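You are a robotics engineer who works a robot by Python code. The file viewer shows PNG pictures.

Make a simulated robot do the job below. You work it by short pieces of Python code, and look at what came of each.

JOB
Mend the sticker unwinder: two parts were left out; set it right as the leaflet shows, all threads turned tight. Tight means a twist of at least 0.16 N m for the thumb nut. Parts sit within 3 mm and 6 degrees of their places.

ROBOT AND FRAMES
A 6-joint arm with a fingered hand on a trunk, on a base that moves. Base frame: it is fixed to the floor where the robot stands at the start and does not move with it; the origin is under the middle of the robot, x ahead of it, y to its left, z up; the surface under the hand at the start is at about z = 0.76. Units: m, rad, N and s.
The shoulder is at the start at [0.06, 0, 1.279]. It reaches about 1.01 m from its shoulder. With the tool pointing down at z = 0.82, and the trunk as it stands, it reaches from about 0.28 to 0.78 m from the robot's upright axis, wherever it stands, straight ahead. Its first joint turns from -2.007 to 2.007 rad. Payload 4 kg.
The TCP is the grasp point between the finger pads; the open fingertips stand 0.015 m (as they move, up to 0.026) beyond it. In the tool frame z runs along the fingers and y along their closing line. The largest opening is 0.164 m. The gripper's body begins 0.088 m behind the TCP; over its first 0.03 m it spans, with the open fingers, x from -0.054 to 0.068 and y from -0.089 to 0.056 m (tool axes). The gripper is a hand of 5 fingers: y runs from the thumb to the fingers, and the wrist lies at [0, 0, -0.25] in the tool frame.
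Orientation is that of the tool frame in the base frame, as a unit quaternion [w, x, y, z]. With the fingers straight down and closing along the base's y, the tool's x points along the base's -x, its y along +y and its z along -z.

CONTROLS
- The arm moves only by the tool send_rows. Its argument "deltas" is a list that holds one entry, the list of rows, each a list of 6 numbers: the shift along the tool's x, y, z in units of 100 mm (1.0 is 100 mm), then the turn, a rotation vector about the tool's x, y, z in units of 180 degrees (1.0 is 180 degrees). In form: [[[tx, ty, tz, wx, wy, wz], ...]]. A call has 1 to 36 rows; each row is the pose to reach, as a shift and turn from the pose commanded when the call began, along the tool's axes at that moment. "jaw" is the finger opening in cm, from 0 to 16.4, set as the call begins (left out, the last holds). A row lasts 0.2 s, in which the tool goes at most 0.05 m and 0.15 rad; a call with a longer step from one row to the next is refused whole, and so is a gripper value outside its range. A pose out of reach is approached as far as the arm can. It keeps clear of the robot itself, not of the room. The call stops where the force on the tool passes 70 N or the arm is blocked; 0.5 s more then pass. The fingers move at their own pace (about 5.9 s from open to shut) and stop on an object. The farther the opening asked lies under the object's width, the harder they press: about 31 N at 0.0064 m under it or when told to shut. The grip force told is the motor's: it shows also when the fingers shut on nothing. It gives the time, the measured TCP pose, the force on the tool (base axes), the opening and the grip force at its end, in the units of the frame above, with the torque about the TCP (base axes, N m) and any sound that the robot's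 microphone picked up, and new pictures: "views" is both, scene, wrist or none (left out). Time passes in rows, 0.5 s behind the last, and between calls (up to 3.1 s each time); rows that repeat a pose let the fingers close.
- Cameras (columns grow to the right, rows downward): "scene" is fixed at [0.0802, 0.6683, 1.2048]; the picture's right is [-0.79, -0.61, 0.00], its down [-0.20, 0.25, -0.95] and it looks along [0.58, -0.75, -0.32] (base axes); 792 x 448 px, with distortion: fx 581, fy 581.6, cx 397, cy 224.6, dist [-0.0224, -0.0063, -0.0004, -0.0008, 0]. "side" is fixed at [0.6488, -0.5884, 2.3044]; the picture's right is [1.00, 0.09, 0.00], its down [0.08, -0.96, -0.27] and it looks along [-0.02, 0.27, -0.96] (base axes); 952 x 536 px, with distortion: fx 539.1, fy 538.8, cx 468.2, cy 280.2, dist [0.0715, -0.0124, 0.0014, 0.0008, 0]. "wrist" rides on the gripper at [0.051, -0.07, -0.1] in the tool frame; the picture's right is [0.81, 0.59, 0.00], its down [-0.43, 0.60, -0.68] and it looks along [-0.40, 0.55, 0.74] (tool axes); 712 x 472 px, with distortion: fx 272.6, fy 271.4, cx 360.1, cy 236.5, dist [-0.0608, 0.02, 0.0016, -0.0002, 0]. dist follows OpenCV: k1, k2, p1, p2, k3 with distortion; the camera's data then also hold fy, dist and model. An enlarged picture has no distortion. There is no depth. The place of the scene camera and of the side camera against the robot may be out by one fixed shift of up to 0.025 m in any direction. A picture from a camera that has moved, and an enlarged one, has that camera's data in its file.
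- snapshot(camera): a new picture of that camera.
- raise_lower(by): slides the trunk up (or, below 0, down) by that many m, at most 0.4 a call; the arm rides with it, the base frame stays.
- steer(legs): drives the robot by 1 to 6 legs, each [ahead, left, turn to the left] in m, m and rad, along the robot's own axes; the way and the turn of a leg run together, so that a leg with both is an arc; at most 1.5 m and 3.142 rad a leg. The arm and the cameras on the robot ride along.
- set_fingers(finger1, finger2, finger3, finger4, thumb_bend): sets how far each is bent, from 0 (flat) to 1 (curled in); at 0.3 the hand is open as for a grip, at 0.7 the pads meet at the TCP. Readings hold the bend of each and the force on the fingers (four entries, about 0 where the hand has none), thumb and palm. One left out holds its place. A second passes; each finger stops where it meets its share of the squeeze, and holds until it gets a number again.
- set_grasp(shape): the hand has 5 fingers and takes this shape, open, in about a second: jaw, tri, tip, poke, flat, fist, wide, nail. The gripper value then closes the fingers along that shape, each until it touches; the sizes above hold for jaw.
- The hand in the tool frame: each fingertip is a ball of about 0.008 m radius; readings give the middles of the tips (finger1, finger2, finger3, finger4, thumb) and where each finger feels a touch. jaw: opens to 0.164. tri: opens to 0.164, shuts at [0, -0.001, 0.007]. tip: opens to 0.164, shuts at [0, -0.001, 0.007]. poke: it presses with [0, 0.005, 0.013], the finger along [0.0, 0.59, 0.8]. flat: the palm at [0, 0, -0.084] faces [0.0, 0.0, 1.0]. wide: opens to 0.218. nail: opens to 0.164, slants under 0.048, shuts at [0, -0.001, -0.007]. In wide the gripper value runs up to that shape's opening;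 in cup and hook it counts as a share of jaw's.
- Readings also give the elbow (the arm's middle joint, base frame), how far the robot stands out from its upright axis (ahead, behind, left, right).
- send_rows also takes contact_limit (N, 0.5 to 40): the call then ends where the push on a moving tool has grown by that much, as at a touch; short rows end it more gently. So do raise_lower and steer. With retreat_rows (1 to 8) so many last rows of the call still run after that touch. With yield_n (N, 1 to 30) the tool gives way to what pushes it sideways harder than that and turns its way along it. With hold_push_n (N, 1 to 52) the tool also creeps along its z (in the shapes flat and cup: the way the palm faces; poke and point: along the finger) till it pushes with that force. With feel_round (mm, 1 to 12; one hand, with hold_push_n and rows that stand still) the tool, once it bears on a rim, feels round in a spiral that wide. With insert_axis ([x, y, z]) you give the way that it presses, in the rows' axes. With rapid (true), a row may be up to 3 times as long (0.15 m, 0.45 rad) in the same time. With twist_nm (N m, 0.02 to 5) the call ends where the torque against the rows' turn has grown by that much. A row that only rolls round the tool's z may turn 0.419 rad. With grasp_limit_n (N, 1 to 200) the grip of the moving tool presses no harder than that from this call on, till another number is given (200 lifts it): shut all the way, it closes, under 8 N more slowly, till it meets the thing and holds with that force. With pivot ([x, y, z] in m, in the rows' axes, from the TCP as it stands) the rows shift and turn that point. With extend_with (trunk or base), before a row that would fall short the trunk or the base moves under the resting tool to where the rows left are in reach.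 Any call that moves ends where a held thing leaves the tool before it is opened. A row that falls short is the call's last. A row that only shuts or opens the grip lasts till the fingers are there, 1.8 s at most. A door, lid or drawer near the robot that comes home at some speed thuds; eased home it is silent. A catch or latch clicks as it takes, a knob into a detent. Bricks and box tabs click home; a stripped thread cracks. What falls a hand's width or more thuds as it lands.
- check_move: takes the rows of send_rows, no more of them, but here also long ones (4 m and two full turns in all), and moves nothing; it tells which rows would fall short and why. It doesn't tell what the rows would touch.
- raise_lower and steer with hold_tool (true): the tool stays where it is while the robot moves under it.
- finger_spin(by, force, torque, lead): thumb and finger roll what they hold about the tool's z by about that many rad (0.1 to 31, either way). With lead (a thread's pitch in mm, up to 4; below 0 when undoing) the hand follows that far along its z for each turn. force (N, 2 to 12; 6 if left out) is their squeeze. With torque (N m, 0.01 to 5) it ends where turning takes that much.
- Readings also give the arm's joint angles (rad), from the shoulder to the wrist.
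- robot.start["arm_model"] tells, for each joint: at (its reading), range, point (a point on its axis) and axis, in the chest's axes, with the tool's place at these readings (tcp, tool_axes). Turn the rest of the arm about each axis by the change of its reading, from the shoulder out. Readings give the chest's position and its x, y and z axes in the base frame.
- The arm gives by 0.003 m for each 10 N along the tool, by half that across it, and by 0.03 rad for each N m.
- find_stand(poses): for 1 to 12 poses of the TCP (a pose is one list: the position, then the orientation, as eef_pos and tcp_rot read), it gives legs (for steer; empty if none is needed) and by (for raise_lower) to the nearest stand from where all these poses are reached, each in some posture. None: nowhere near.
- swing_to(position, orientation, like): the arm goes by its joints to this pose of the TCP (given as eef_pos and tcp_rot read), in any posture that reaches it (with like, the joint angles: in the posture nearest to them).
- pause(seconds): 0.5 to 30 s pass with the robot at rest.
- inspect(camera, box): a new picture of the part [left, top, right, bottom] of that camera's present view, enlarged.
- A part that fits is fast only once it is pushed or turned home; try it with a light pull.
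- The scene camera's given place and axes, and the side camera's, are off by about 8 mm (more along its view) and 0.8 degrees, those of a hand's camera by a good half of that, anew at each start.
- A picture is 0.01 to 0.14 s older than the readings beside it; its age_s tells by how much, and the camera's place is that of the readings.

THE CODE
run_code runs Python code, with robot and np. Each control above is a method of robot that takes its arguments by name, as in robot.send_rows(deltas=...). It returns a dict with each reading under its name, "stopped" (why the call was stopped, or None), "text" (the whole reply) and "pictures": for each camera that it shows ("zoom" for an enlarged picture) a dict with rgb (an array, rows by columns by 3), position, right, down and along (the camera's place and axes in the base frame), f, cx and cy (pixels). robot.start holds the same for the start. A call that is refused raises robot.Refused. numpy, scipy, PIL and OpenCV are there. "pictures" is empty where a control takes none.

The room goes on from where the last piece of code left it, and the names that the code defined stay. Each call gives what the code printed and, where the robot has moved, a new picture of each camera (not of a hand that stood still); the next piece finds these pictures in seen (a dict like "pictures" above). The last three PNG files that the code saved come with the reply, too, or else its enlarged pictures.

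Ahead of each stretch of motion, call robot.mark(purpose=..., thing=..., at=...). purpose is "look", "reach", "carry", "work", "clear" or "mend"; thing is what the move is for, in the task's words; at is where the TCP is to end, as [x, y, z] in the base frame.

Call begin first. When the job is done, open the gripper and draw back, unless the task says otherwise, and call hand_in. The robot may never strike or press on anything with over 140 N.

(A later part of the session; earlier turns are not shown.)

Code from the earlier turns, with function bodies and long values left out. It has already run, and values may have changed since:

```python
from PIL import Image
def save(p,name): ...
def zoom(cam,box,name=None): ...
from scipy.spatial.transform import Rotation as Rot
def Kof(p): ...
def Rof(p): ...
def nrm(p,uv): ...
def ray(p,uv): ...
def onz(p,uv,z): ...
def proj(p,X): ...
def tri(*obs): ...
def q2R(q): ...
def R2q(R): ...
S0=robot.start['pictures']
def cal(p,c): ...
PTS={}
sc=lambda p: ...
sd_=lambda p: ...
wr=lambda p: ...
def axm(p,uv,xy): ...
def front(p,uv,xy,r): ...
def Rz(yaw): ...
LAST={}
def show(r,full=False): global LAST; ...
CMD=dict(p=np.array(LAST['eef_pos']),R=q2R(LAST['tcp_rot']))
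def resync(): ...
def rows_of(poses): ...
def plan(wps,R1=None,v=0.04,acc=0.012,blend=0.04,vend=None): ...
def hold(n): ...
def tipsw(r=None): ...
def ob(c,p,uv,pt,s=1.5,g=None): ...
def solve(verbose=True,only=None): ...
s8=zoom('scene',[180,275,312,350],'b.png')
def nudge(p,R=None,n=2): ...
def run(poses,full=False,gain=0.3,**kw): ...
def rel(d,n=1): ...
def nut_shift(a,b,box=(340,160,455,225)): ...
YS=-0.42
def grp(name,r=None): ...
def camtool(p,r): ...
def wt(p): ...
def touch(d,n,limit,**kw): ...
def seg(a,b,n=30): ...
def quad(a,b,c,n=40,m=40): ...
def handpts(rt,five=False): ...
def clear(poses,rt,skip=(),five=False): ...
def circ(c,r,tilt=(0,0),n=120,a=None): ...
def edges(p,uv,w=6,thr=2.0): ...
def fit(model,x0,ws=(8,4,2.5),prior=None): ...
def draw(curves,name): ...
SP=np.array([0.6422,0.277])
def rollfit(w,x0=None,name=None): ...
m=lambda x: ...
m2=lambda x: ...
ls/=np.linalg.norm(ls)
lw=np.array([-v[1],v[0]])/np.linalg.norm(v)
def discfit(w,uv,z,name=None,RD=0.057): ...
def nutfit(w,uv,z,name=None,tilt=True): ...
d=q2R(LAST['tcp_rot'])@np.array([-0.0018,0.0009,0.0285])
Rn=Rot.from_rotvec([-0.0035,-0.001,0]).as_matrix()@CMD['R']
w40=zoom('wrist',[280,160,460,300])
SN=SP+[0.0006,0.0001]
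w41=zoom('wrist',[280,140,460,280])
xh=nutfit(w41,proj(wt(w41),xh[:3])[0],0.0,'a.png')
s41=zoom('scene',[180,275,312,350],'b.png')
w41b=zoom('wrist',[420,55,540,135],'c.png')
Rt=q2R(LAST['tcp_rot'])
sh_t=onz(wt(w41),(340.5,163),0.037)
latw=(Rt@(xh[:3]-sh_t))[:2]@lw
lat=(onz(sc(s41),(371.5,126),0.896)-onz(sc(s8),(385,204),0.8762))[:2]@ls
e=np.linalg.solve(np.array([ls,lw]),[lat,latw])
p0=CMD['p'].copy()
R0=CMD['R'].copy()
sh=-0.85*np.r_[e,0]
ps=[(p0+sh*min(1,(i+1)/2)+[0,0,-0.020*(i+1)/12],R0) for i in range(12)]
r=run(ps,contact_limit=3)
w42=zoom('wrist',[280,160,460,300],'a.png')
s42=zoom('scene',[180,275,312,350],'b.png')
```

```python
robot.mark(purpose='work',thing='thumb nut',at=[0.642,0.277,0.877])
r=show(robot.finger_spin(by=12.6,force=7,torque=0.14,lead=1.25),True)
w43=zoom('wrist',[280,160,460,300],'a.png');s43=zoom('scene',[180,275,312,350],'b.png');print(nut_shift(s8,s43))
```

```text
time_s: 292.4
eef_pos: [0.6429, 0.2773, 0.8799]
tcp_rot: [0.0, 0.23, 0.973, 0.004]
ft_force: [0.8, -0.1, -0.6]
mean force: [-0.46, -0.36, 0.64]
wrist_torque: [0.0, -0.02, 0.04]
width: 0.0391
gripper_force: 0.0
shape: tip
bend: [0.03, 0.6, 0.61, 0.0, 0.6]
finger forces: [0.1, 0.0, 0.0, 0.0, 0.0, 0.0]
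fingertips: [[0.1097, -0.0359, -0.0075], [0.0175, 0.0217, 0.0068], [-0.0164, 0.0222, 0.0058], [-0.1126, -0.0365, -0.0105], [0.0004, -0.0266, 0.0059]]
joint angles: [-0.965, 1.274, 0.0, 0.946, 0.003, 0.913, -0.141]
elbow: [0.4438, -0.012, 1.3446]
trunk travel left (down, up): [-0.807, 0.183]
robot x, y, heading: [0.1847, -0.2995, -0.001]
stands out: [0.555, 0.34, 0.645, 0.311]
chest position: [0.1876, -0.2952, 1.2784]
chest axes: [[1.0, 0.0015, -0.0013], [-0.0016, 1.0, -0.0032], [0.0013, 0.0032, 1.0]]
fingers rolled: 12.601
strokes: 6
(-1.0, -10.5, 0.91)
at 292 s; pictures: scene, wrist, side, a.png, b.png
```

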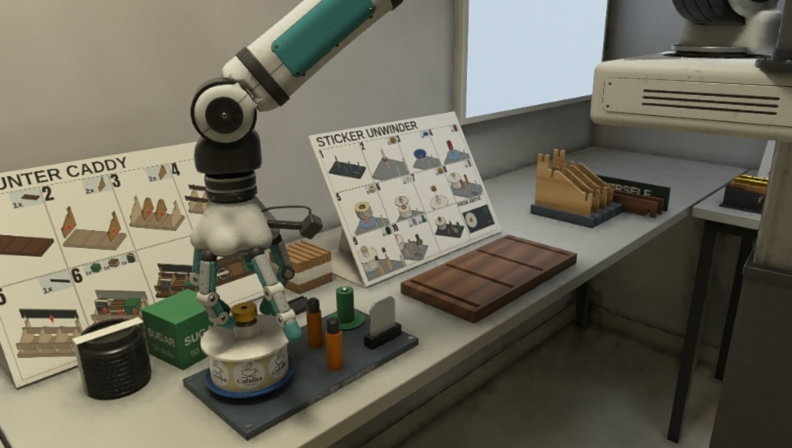

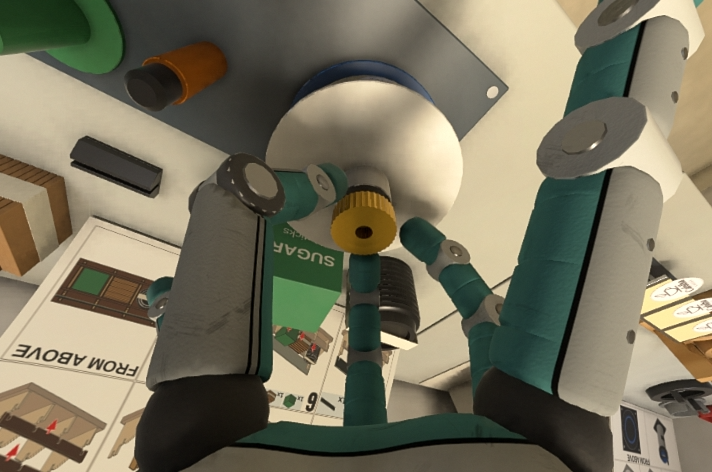

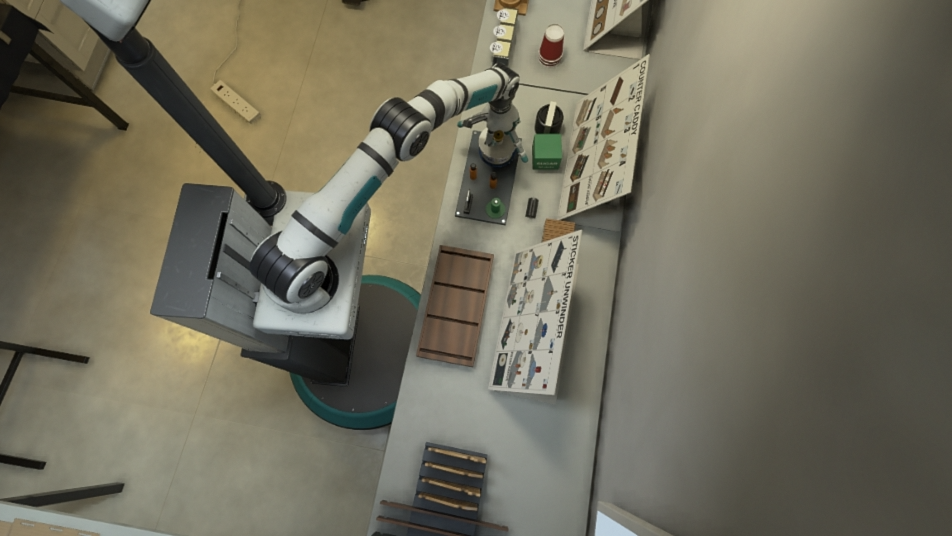

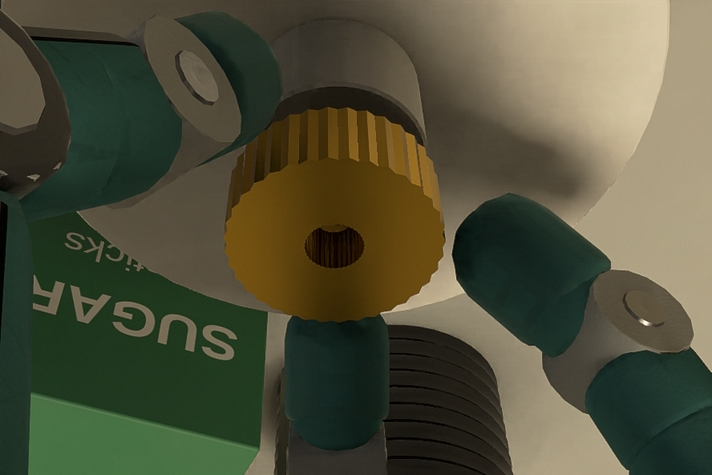

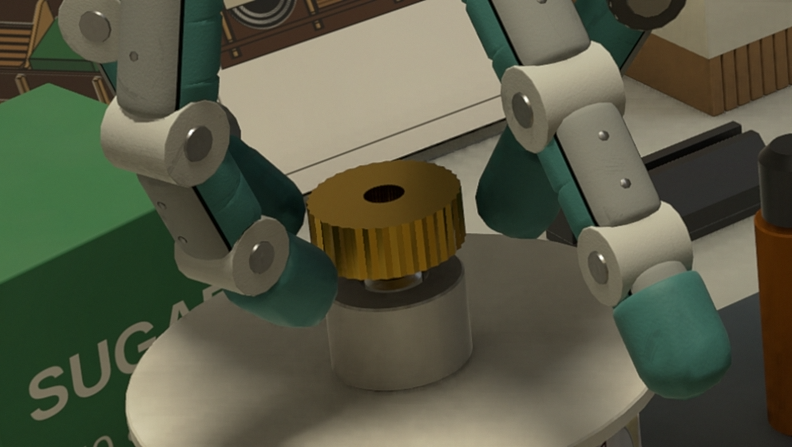

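```python
r=show(robot.finger_spin(by=18,force=10,torque=0.24,lead=1.25),True)
w44=zoom('wrist',[280,160,460,300],'a.png');s44=zoom('scene',[180,275,312,350],'b.png');print(nut_shift(s8,s44))
```

```text
time_s: 353.5
eef_pos: [0.65, 0.2776, 0.8761]
tcp_rot: [-0.005, 0.47, 0.883, 0.003]
ft_force: [-0.4, -0.1, 0.1]
mean force: [0.41, -0.99, 0.32]
wrist_torque: [0.0, -0.03, -0.04]
width: 0.0405
gripper_force: 0.1
shape: tip
bend: [0.13, 0.61, 0.62, 0.12, 0.59]
finger forces: [0.0, 0.0, 0.0, 0.0, 0.0, 0.0]
fingertips: [[0.1029, -0.034, -0.0016], [0.0148, 0.0212, 0.0053], [-0.0145, 0.0207, 0.0069], [-0.1056, -0.0351, -0.0049], [-0.0001, -0.0308, 0.0066]]
joint angles: [-0.953, 1.3, 0.0, 0.902, 0.016, 0.932, 0.353]
elbow: [0.4506, -0.014, 1.3334]
trunk travel left (down, up): [-0.807, 0.183]
robot x, y, heading: [0.1847, -0.2995, -0.001]
stands out: [0.534, 0.34, 0.657, 0.311]
chest position: [0.1876, -0.2952, 1.2784]
chest axes: [[1.0, 0.0016, -0.0013], [-0.0016, 1.0, -0.0032], [0.0013, 0.0032, 1.0]]
fingers rolled: 13.003
strokes: 8
stopped: the twist at the wrist rose to the torque asked for
(2.5, -0.5, 0.62)
at 354 s; pictures: scene, wrist, side, a.png, b.png
```

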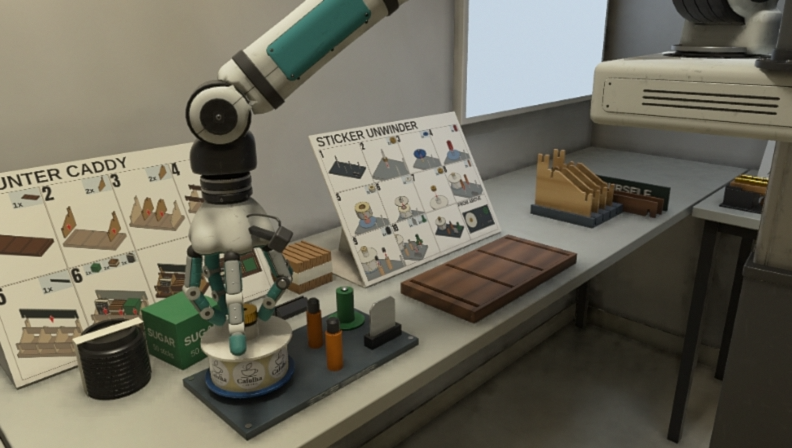

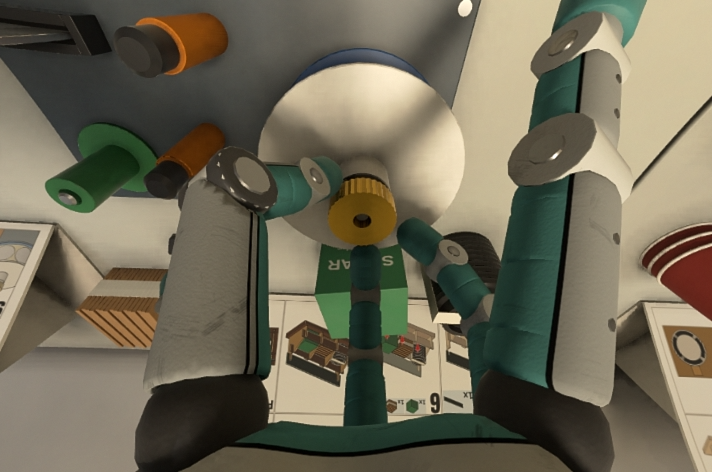

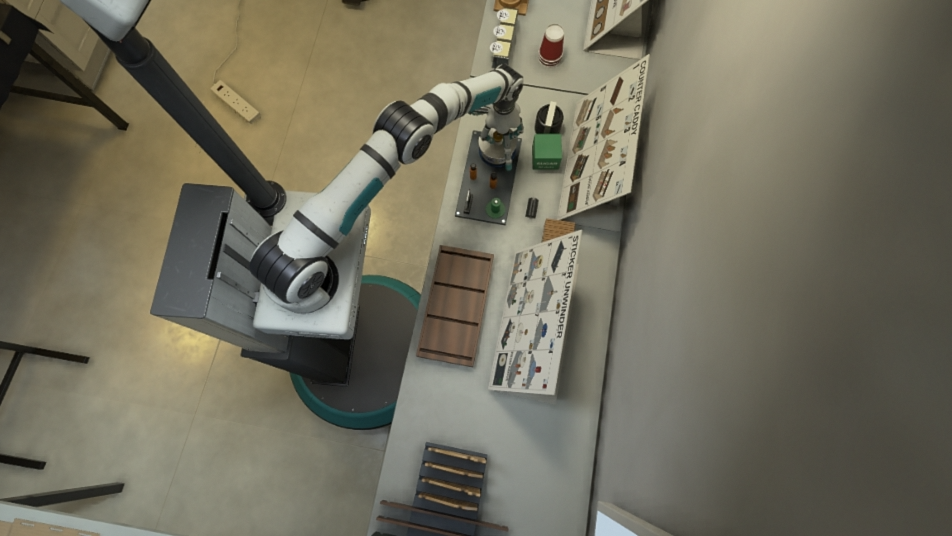

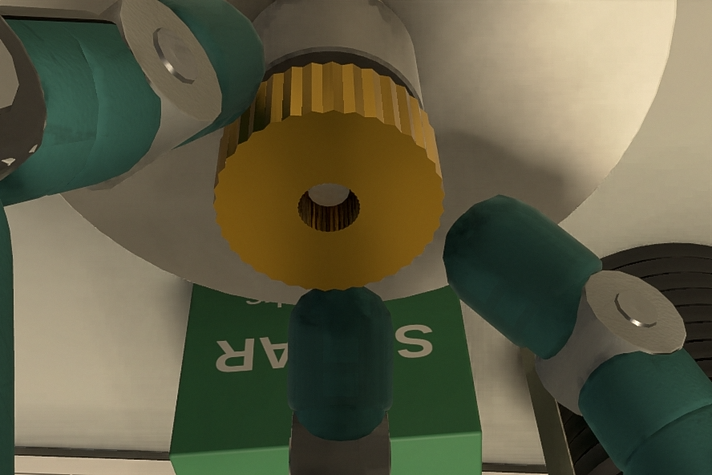

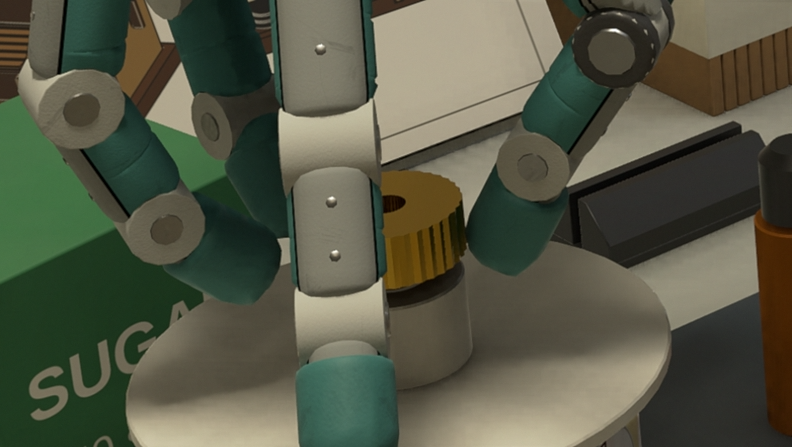

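```python
xo=nutfit(w44,(329,207),0.0,tilt=False)
resync()
d=CMD['R']@(xo[:3]-np.array([0.0005,-0.0012,0.0003]));print('move',d,CMD['p']+d)
assert np.linalg.norm(d)<0.01
yaw_now=np.arctan2(-CMD['R'][0,1],CMD['R'][1,1]);print(yaw_now)
robot.mark(purpose='work',thing='thumb nut',at=[0.6425,0.277,0.877])
r=run(plan([CMD['p']+d],Rz(yaw_now),v=0.004,acc=0.004))
r=run(hold(5),jaw=2.0,grasp_limit_n=20)
w45=zoom('wrist',[280,160,460,300],'a.png');xo2=nutfit(w45,(338,240),0.0,tilt=False)
```

```text
fit n 420 inliers 280 [ 0.0038 -0.0079 -0.0014  0.     -0.    ]
move [-0.0074 -0.0011  0.0017] [0.6426 0.2765 0.8778]
-0.9782715574752092
t 354.3 stopped: None
   eef_pos [0.6437, 0.2769, 0.8778]
   tcp_rot [-0.002, 0.471, 0.882, 0.001]
   ft_force [0.3, 0.6, -0.7]
   wrist_torque [0.01, 0.0, -0.01]
   width 0.037
   gripper_force 0.0
   finger forces [0.1, 0.1, 0.0, 0.0, 0.0, 0.1]
   fingertips [[0.1117, -0.0356, -0.0102], [0.0163, 0.0211, 0.0058], [-0.0153, 0.0209, 0.007], [-0.1097, -0.035, -0.0084], [-0.0002, -0.0271, 0.0069]]
  + joints allow a turn about the tool's z of [2.618, -3.316]
   err [ 0.0011  0.0004 -0.    ] [ 0.0036  0.0026 -0.0027]
t 356.3 stopped: None
   eef_pos [0.6437, 0.277, 0.8776]
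   tcp_rot [-0.002, 0.471, 0.882, 0.0]
   ft_force [-1.2, -1.0, -0.3]
   wrist_torque [-0.06, 0.02, -0.03]
   width 0.0286
   gripper_force 13.8
   finger forces [0.1, 7.0, 8.0, 0.0, 13.0, 0.0]
   fingertips [[0.097, -0.032, 0.0017], [0.013, 0.0171, 0.006], [-0.0115, 0.0176, 0.0061], [-0.0917, -0.0301, 0.0039], [-0.0002, -0.0212, 0.0063]]
  + mean force [-0.39, -0.15, 0.07]
  + touch [None, [0.0094, 0.015, 0.0059], [-0.0085, 0.0134, 0.0063], None, [-0.0008, -0.0162, 0.0055]]
  + joints allow a turn about the tool's z of [2.618, -3.316]
   err [ 0.0008  0.0004 -0.0002] [ 0.0008  0.0028 -0.0019]
fit n 420 inliers 298 [ 0.0005 -0.001  -0.0008  0.      0.    ]
at 356 s; pictures: scene, wrist, side, a.png
```

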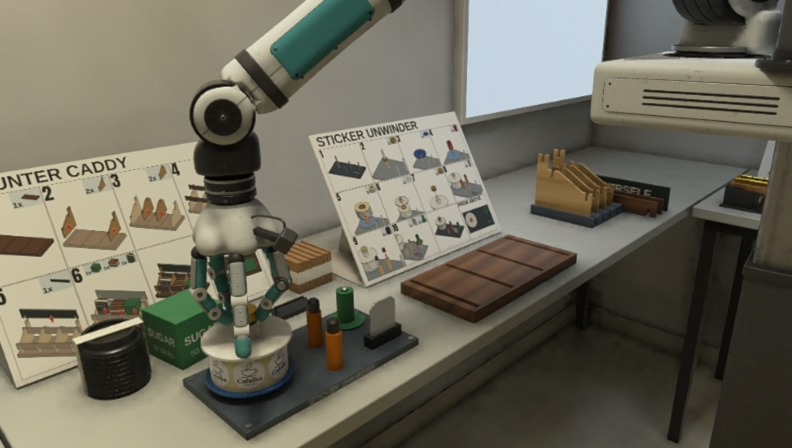

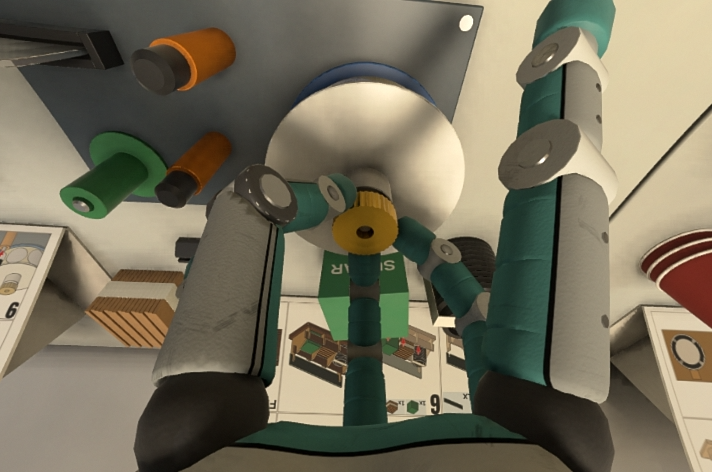

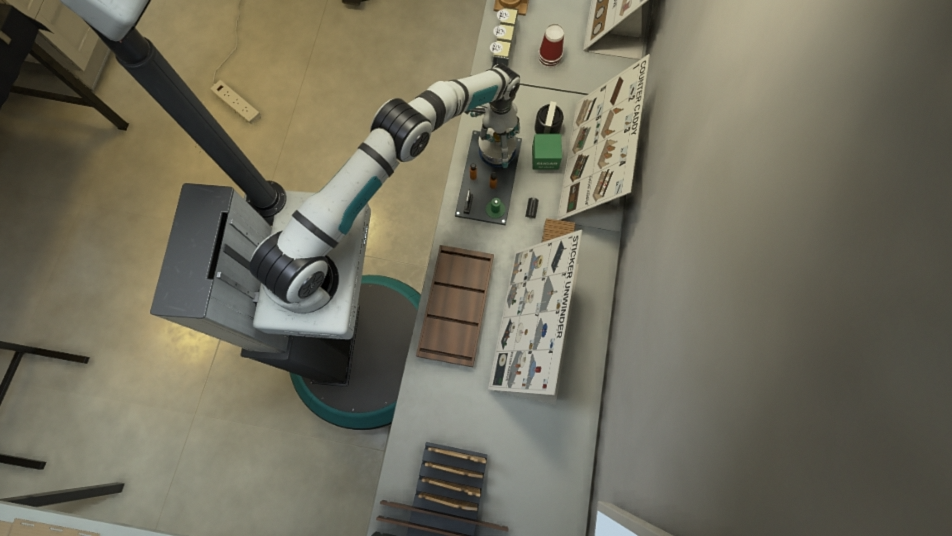

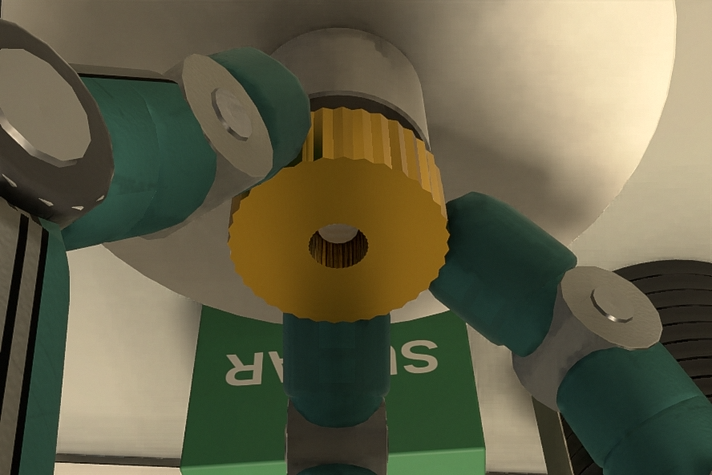

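```python
s45=zoom('scene',[180,275,312,350])
p0=CMD['p'].copy();R0=CMD['R'].copy()
ps=[(p0,R0@Rot.from_rotvec([0,0,0.014*(i+1)]).as_matrix()) for i in range(34)]
r=run(ps,full=True,twist_nm=0.22)
print('turned',Rot.from_matrix(R0.T@q2R(r['tcp_rot'])).as_rotvec())
w46=zoom('wrist',[280,160,460,300],'a.png');s46=zoom('scene',[180,275,312,350])
Image.fromarray(np.hstack([np.asarray(s['rgb'])[140:330,280:500] for s in (s8,s45,s46)]).astype(np.uint8)).resize((1320,380)).save('b.png')
```

```text
time_s: 361.9
eef_pos: [0.6439, 0.2772, 0.8776]
tcp_rot: [0.001, 0.551, 0.835, -0.002]
ft_force: [0.3, 1.7, 0.0]
wrist_torque: [-0.01, -0.02, 0.22]
width: 0.0277
gripper_force: 19.9
shape: tip
bend: [0.18, 0.64, 0.64, 0.27, 0.63]
finger forces: [0.0, 9.5, 12.0, 0.1, 17.3, 0.1]
fingertips: [[0.098, -0.0329, 0.0014], [0.0121, 0.0172, 0.0065], [-0.0115, 0.0181, 0.0061], [-0.0887, -0.0296, 0.005], [-0.0002, -0.0212, 0.0063]]
touch: [-, [0.0109, 0.0119, 0.0067], [-0.0075, 0.0132, 0.006], -, [-0.0001, -0.0165, 0.0056]]
joint angles: [-0.965, 1.286, 0.0, 0.927, -0.002, 0.93, 0.562]
elbow: [0.4464, -0.0127, 1.341]
joints allow a turn about the tool's z of: [2.443, -3.491]
trunk travel left (down, up): [-0.807, 0.183]
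robot x, y, heading: [0.1847, -0.2995, -0.001]
stands out: [0.522, 0.34, 0.667, 0.311]
chest position: [0.1878, -0.2948, 1.2783]
chest axes: [[1.0, 0.0015, -0.0015], [-0.0015, 1.0, -0.0035], [0.0015, 0.0035, 1.0]]
stopped in row 15: the torque grew by the amount asked; the commanded pose is now the measured one
turned [ 0.0018 -0.0056  0.1869]
at 362 s; pictures: scene, wrist, side, a.png, b.png
```

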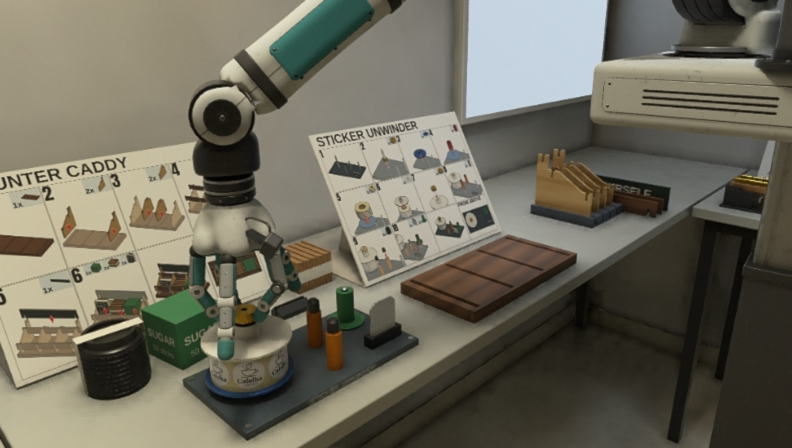

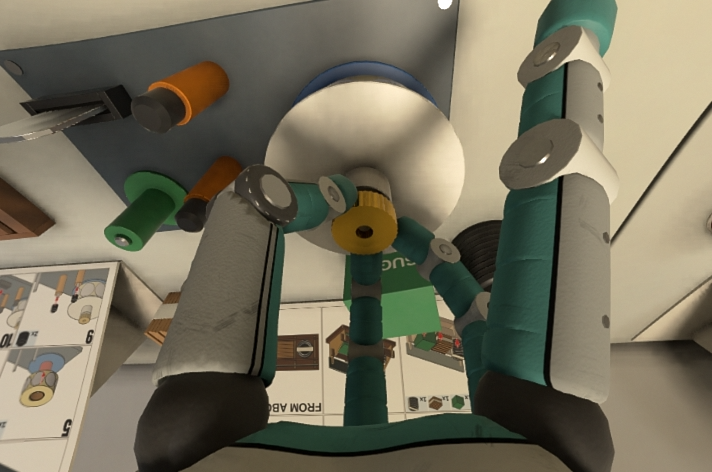

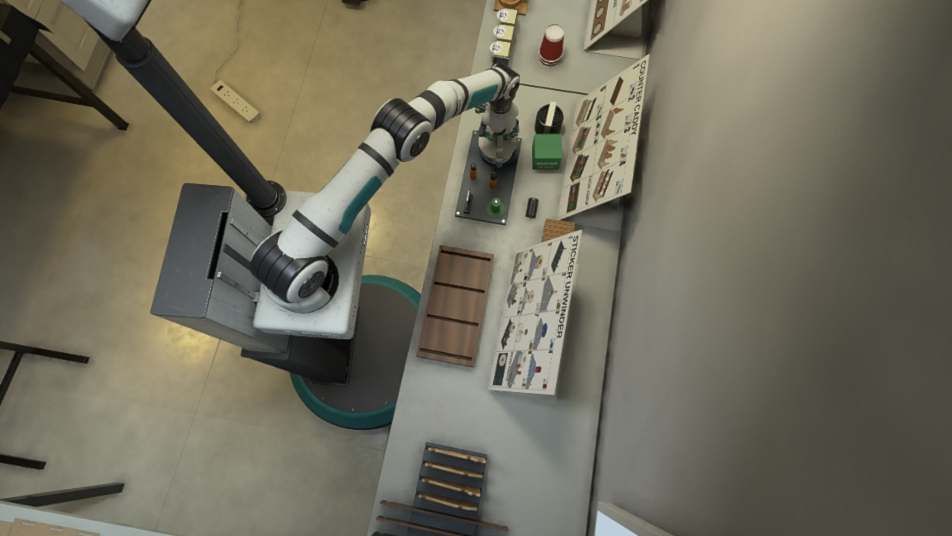

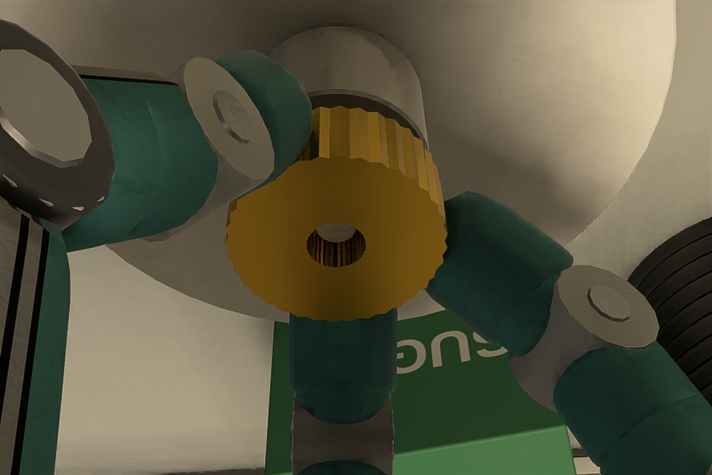

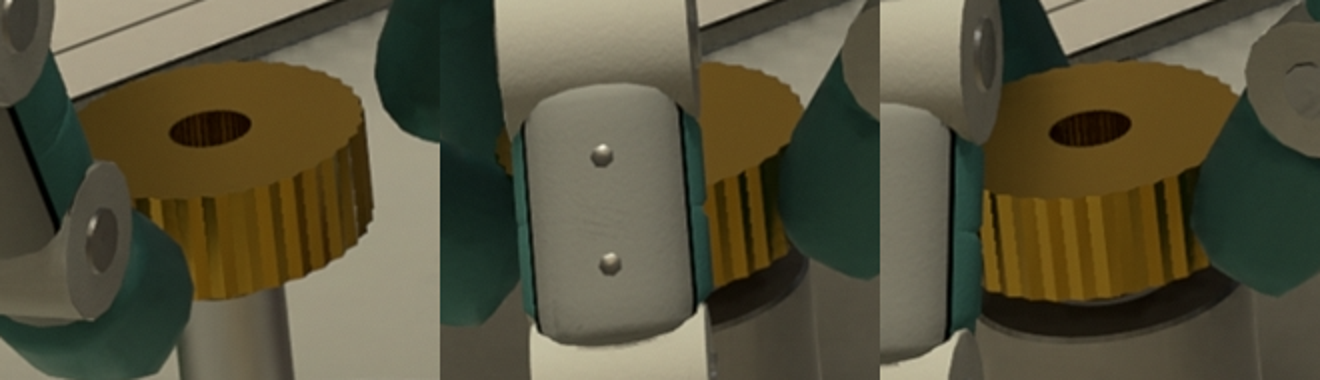

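```python
tq=[robot.pause(seconds=0.5)['wrist_torque'][2] for i in range(3)];print(tq,np.mean(tq))
```

```text
[0.25, 0.22, 0.24] 0.23666666666666666
at 363 s; pictures: scene, wrist, side
```

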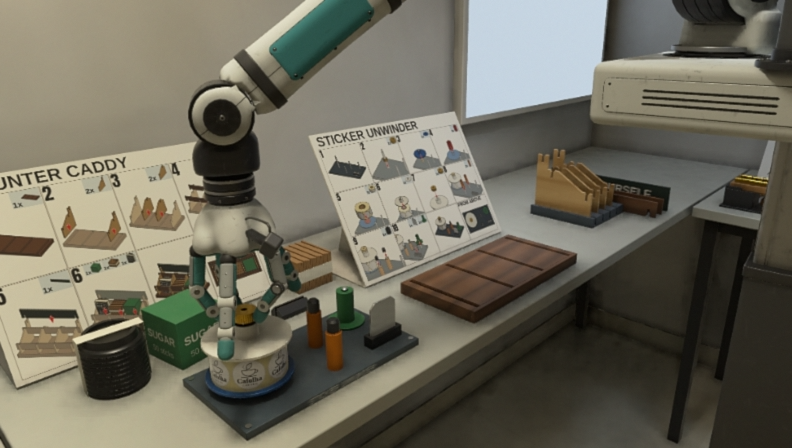

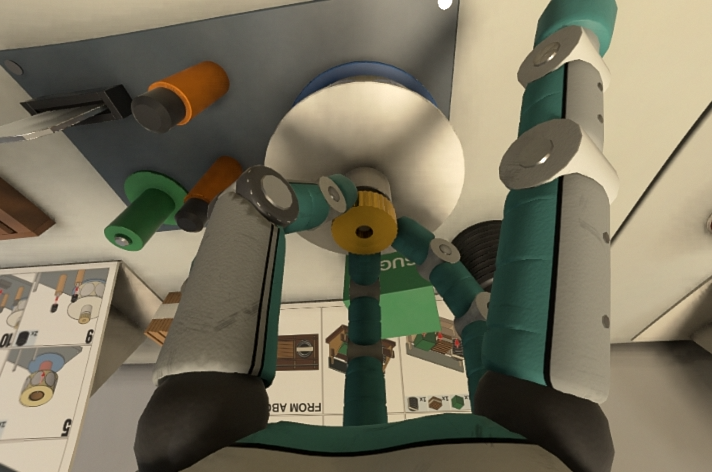

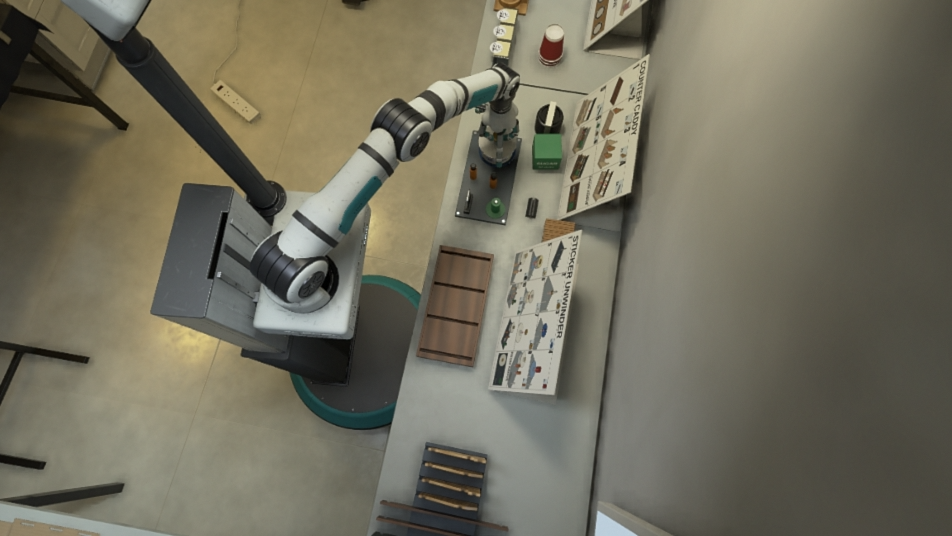

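```python
p0=CMD['p'].copy()
robot.mark(purpose='clear',thing='thumb nut',at=[0.52,0.12,1.04])
pre=hold(3)+[(p0+[0,0,z],CMD['R']) for z in (0.003,0.011)]
keep=dict(CMD);CMD['p']=pre[-1][0]
ps=plan([[p0[0],p0[1],0.98],[0.52,0.12,1.04]],None,v=0.025,acc=0.01,blend=0.05)
CMD.update(keep)
r=run(pre+ps,jaw=12.0,full=True)
s47=zoom('scene',[170,270,430,448],'a.png');t47=zoom('side',[440,110,580,230],'b.png');s48=zoom('scene',[180,275,312,350]);print(nut_shift(s8,s48))
now=robot.snapshot(camera='side')['pictures']['side'];nows=robot.snapshot(camera='scene')['pictures']['scene']
D=np.clip(np.abs(np.asarray(S0['side']['rgb']).astype(float)-now['rgb'])*3,0,255).astype(np.uint8)[:,380:680]
D2=np.clip(np.abs(np.asarray(S0['scene']['rgb']).astype(float)-nows['rgb'])*3,0,255).astype(np.uint8)
Image.fromarray(np.hstack([D,np.pad(D2,((0,88),(0,0),(0,0)))])).save('c.png')
```

```text
time_s: 369.7
eef_pos: [0.5181, 0.1185, 1.0385]
tcp_rot: [0.002, 0.552, 0.834, -0.002]
ft_force: [0.5, -0.6, -0.4]
wrist_torque: [-0.01, 0.0, 0.0]
width: 0.1194
gripper_force: 0.1
shape: tip
bend: [0.12, 0.41, 0.41, 0.0, 0.41]
finger forces: [0.0, 0.1, 0.0, 0.0, 0.1, 0.1]
fingertips: [[0.1044, -0.0337, -0.0038], [0.0404, 0.0548, 0.0068], [-0.0399, 0.0552, 0.0069], [-0.1124, -0.0356, -0.0098], [-0.0008, -0.0683, 0.0069]]
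joint angles: [-0.991, 0.501, 0.0, 1.927, -0.002, 0.714, 0.595]
elbow: [0.3603, -0.129, 1.5683]
joints allow a turn about the tool's z of: [2.269, -3.491]
trunk travel left (down, up): [-0.807, 0.183]
robot x, y, heading: [0.1847, -0.2996, -0.001]
stands out: [0.422, 0.34, 0.516, 0.311]
chest position: [0.1877, -0.2957, 1.2789]
chest axes: [[1.0, 0.0016, -0.0007], [-0.0016, 1.0, -0.0024], [0.0007, 0.0024, 1.0]]
   err [-0.0019 -0.0015 -0.0015] [-0.0011 -0.0017 -0.0028]
(0.0, 0.0, 0.97)
at 370 s; pictures: scene, wrist, side, a.png, b.png, c.png
```

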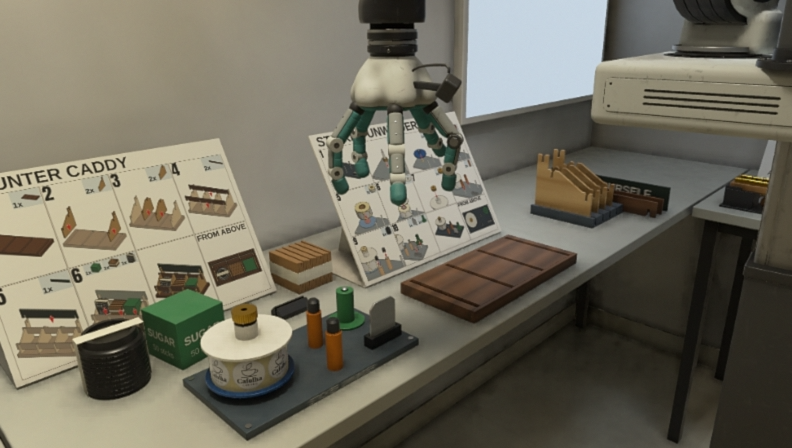

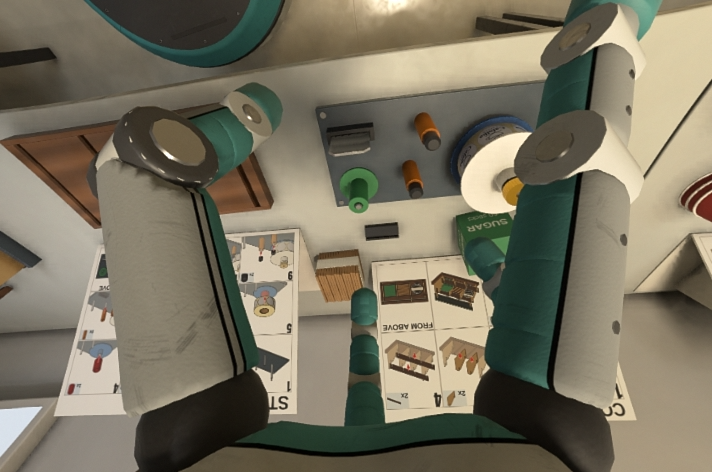

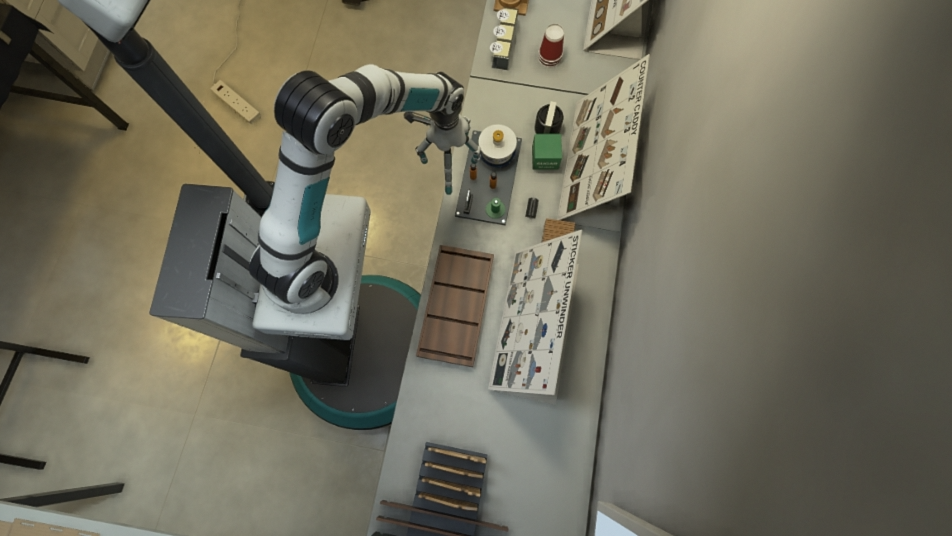

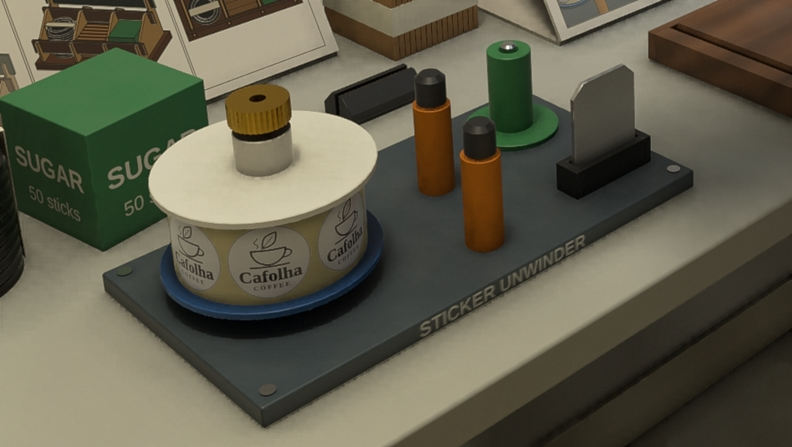

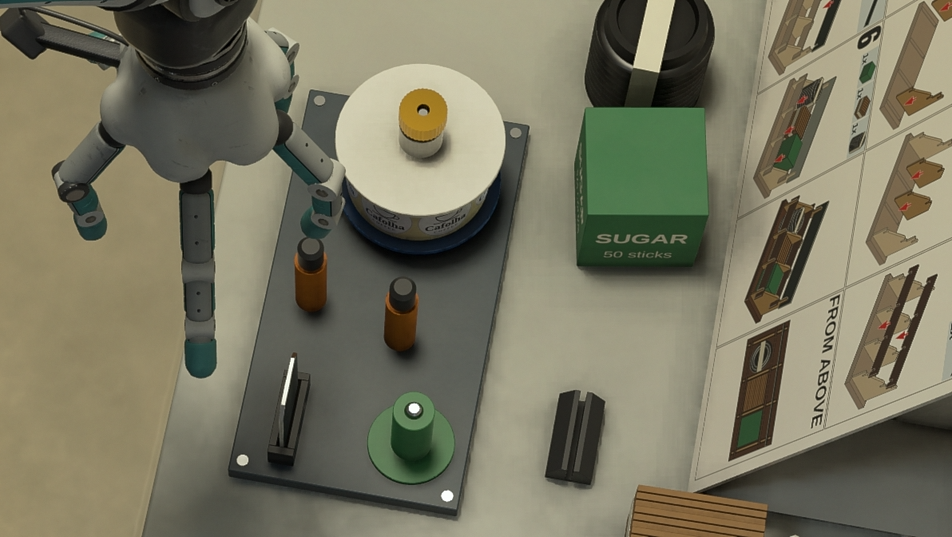

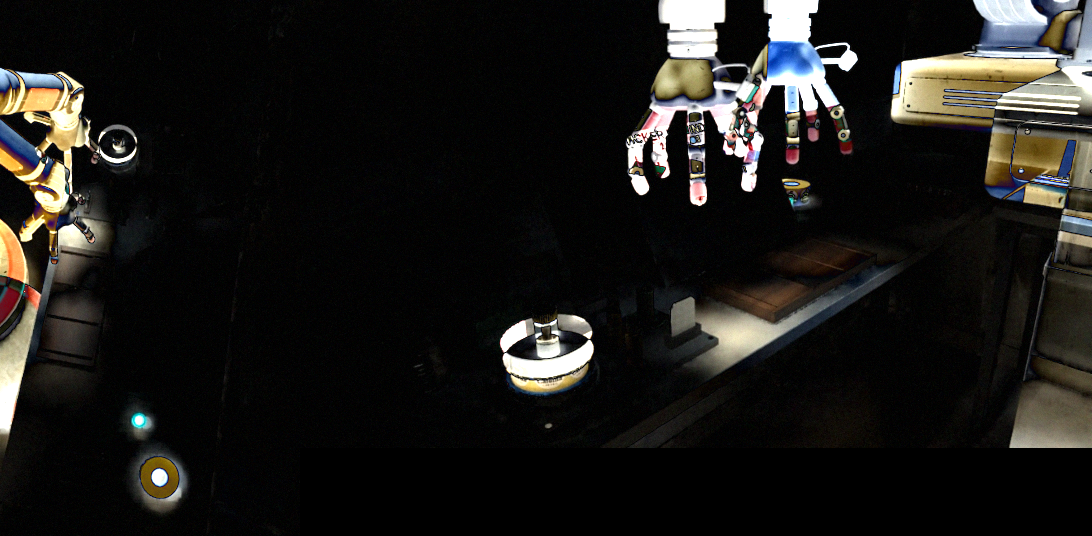

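Request:
hand_in()

```text
Handed in.
```

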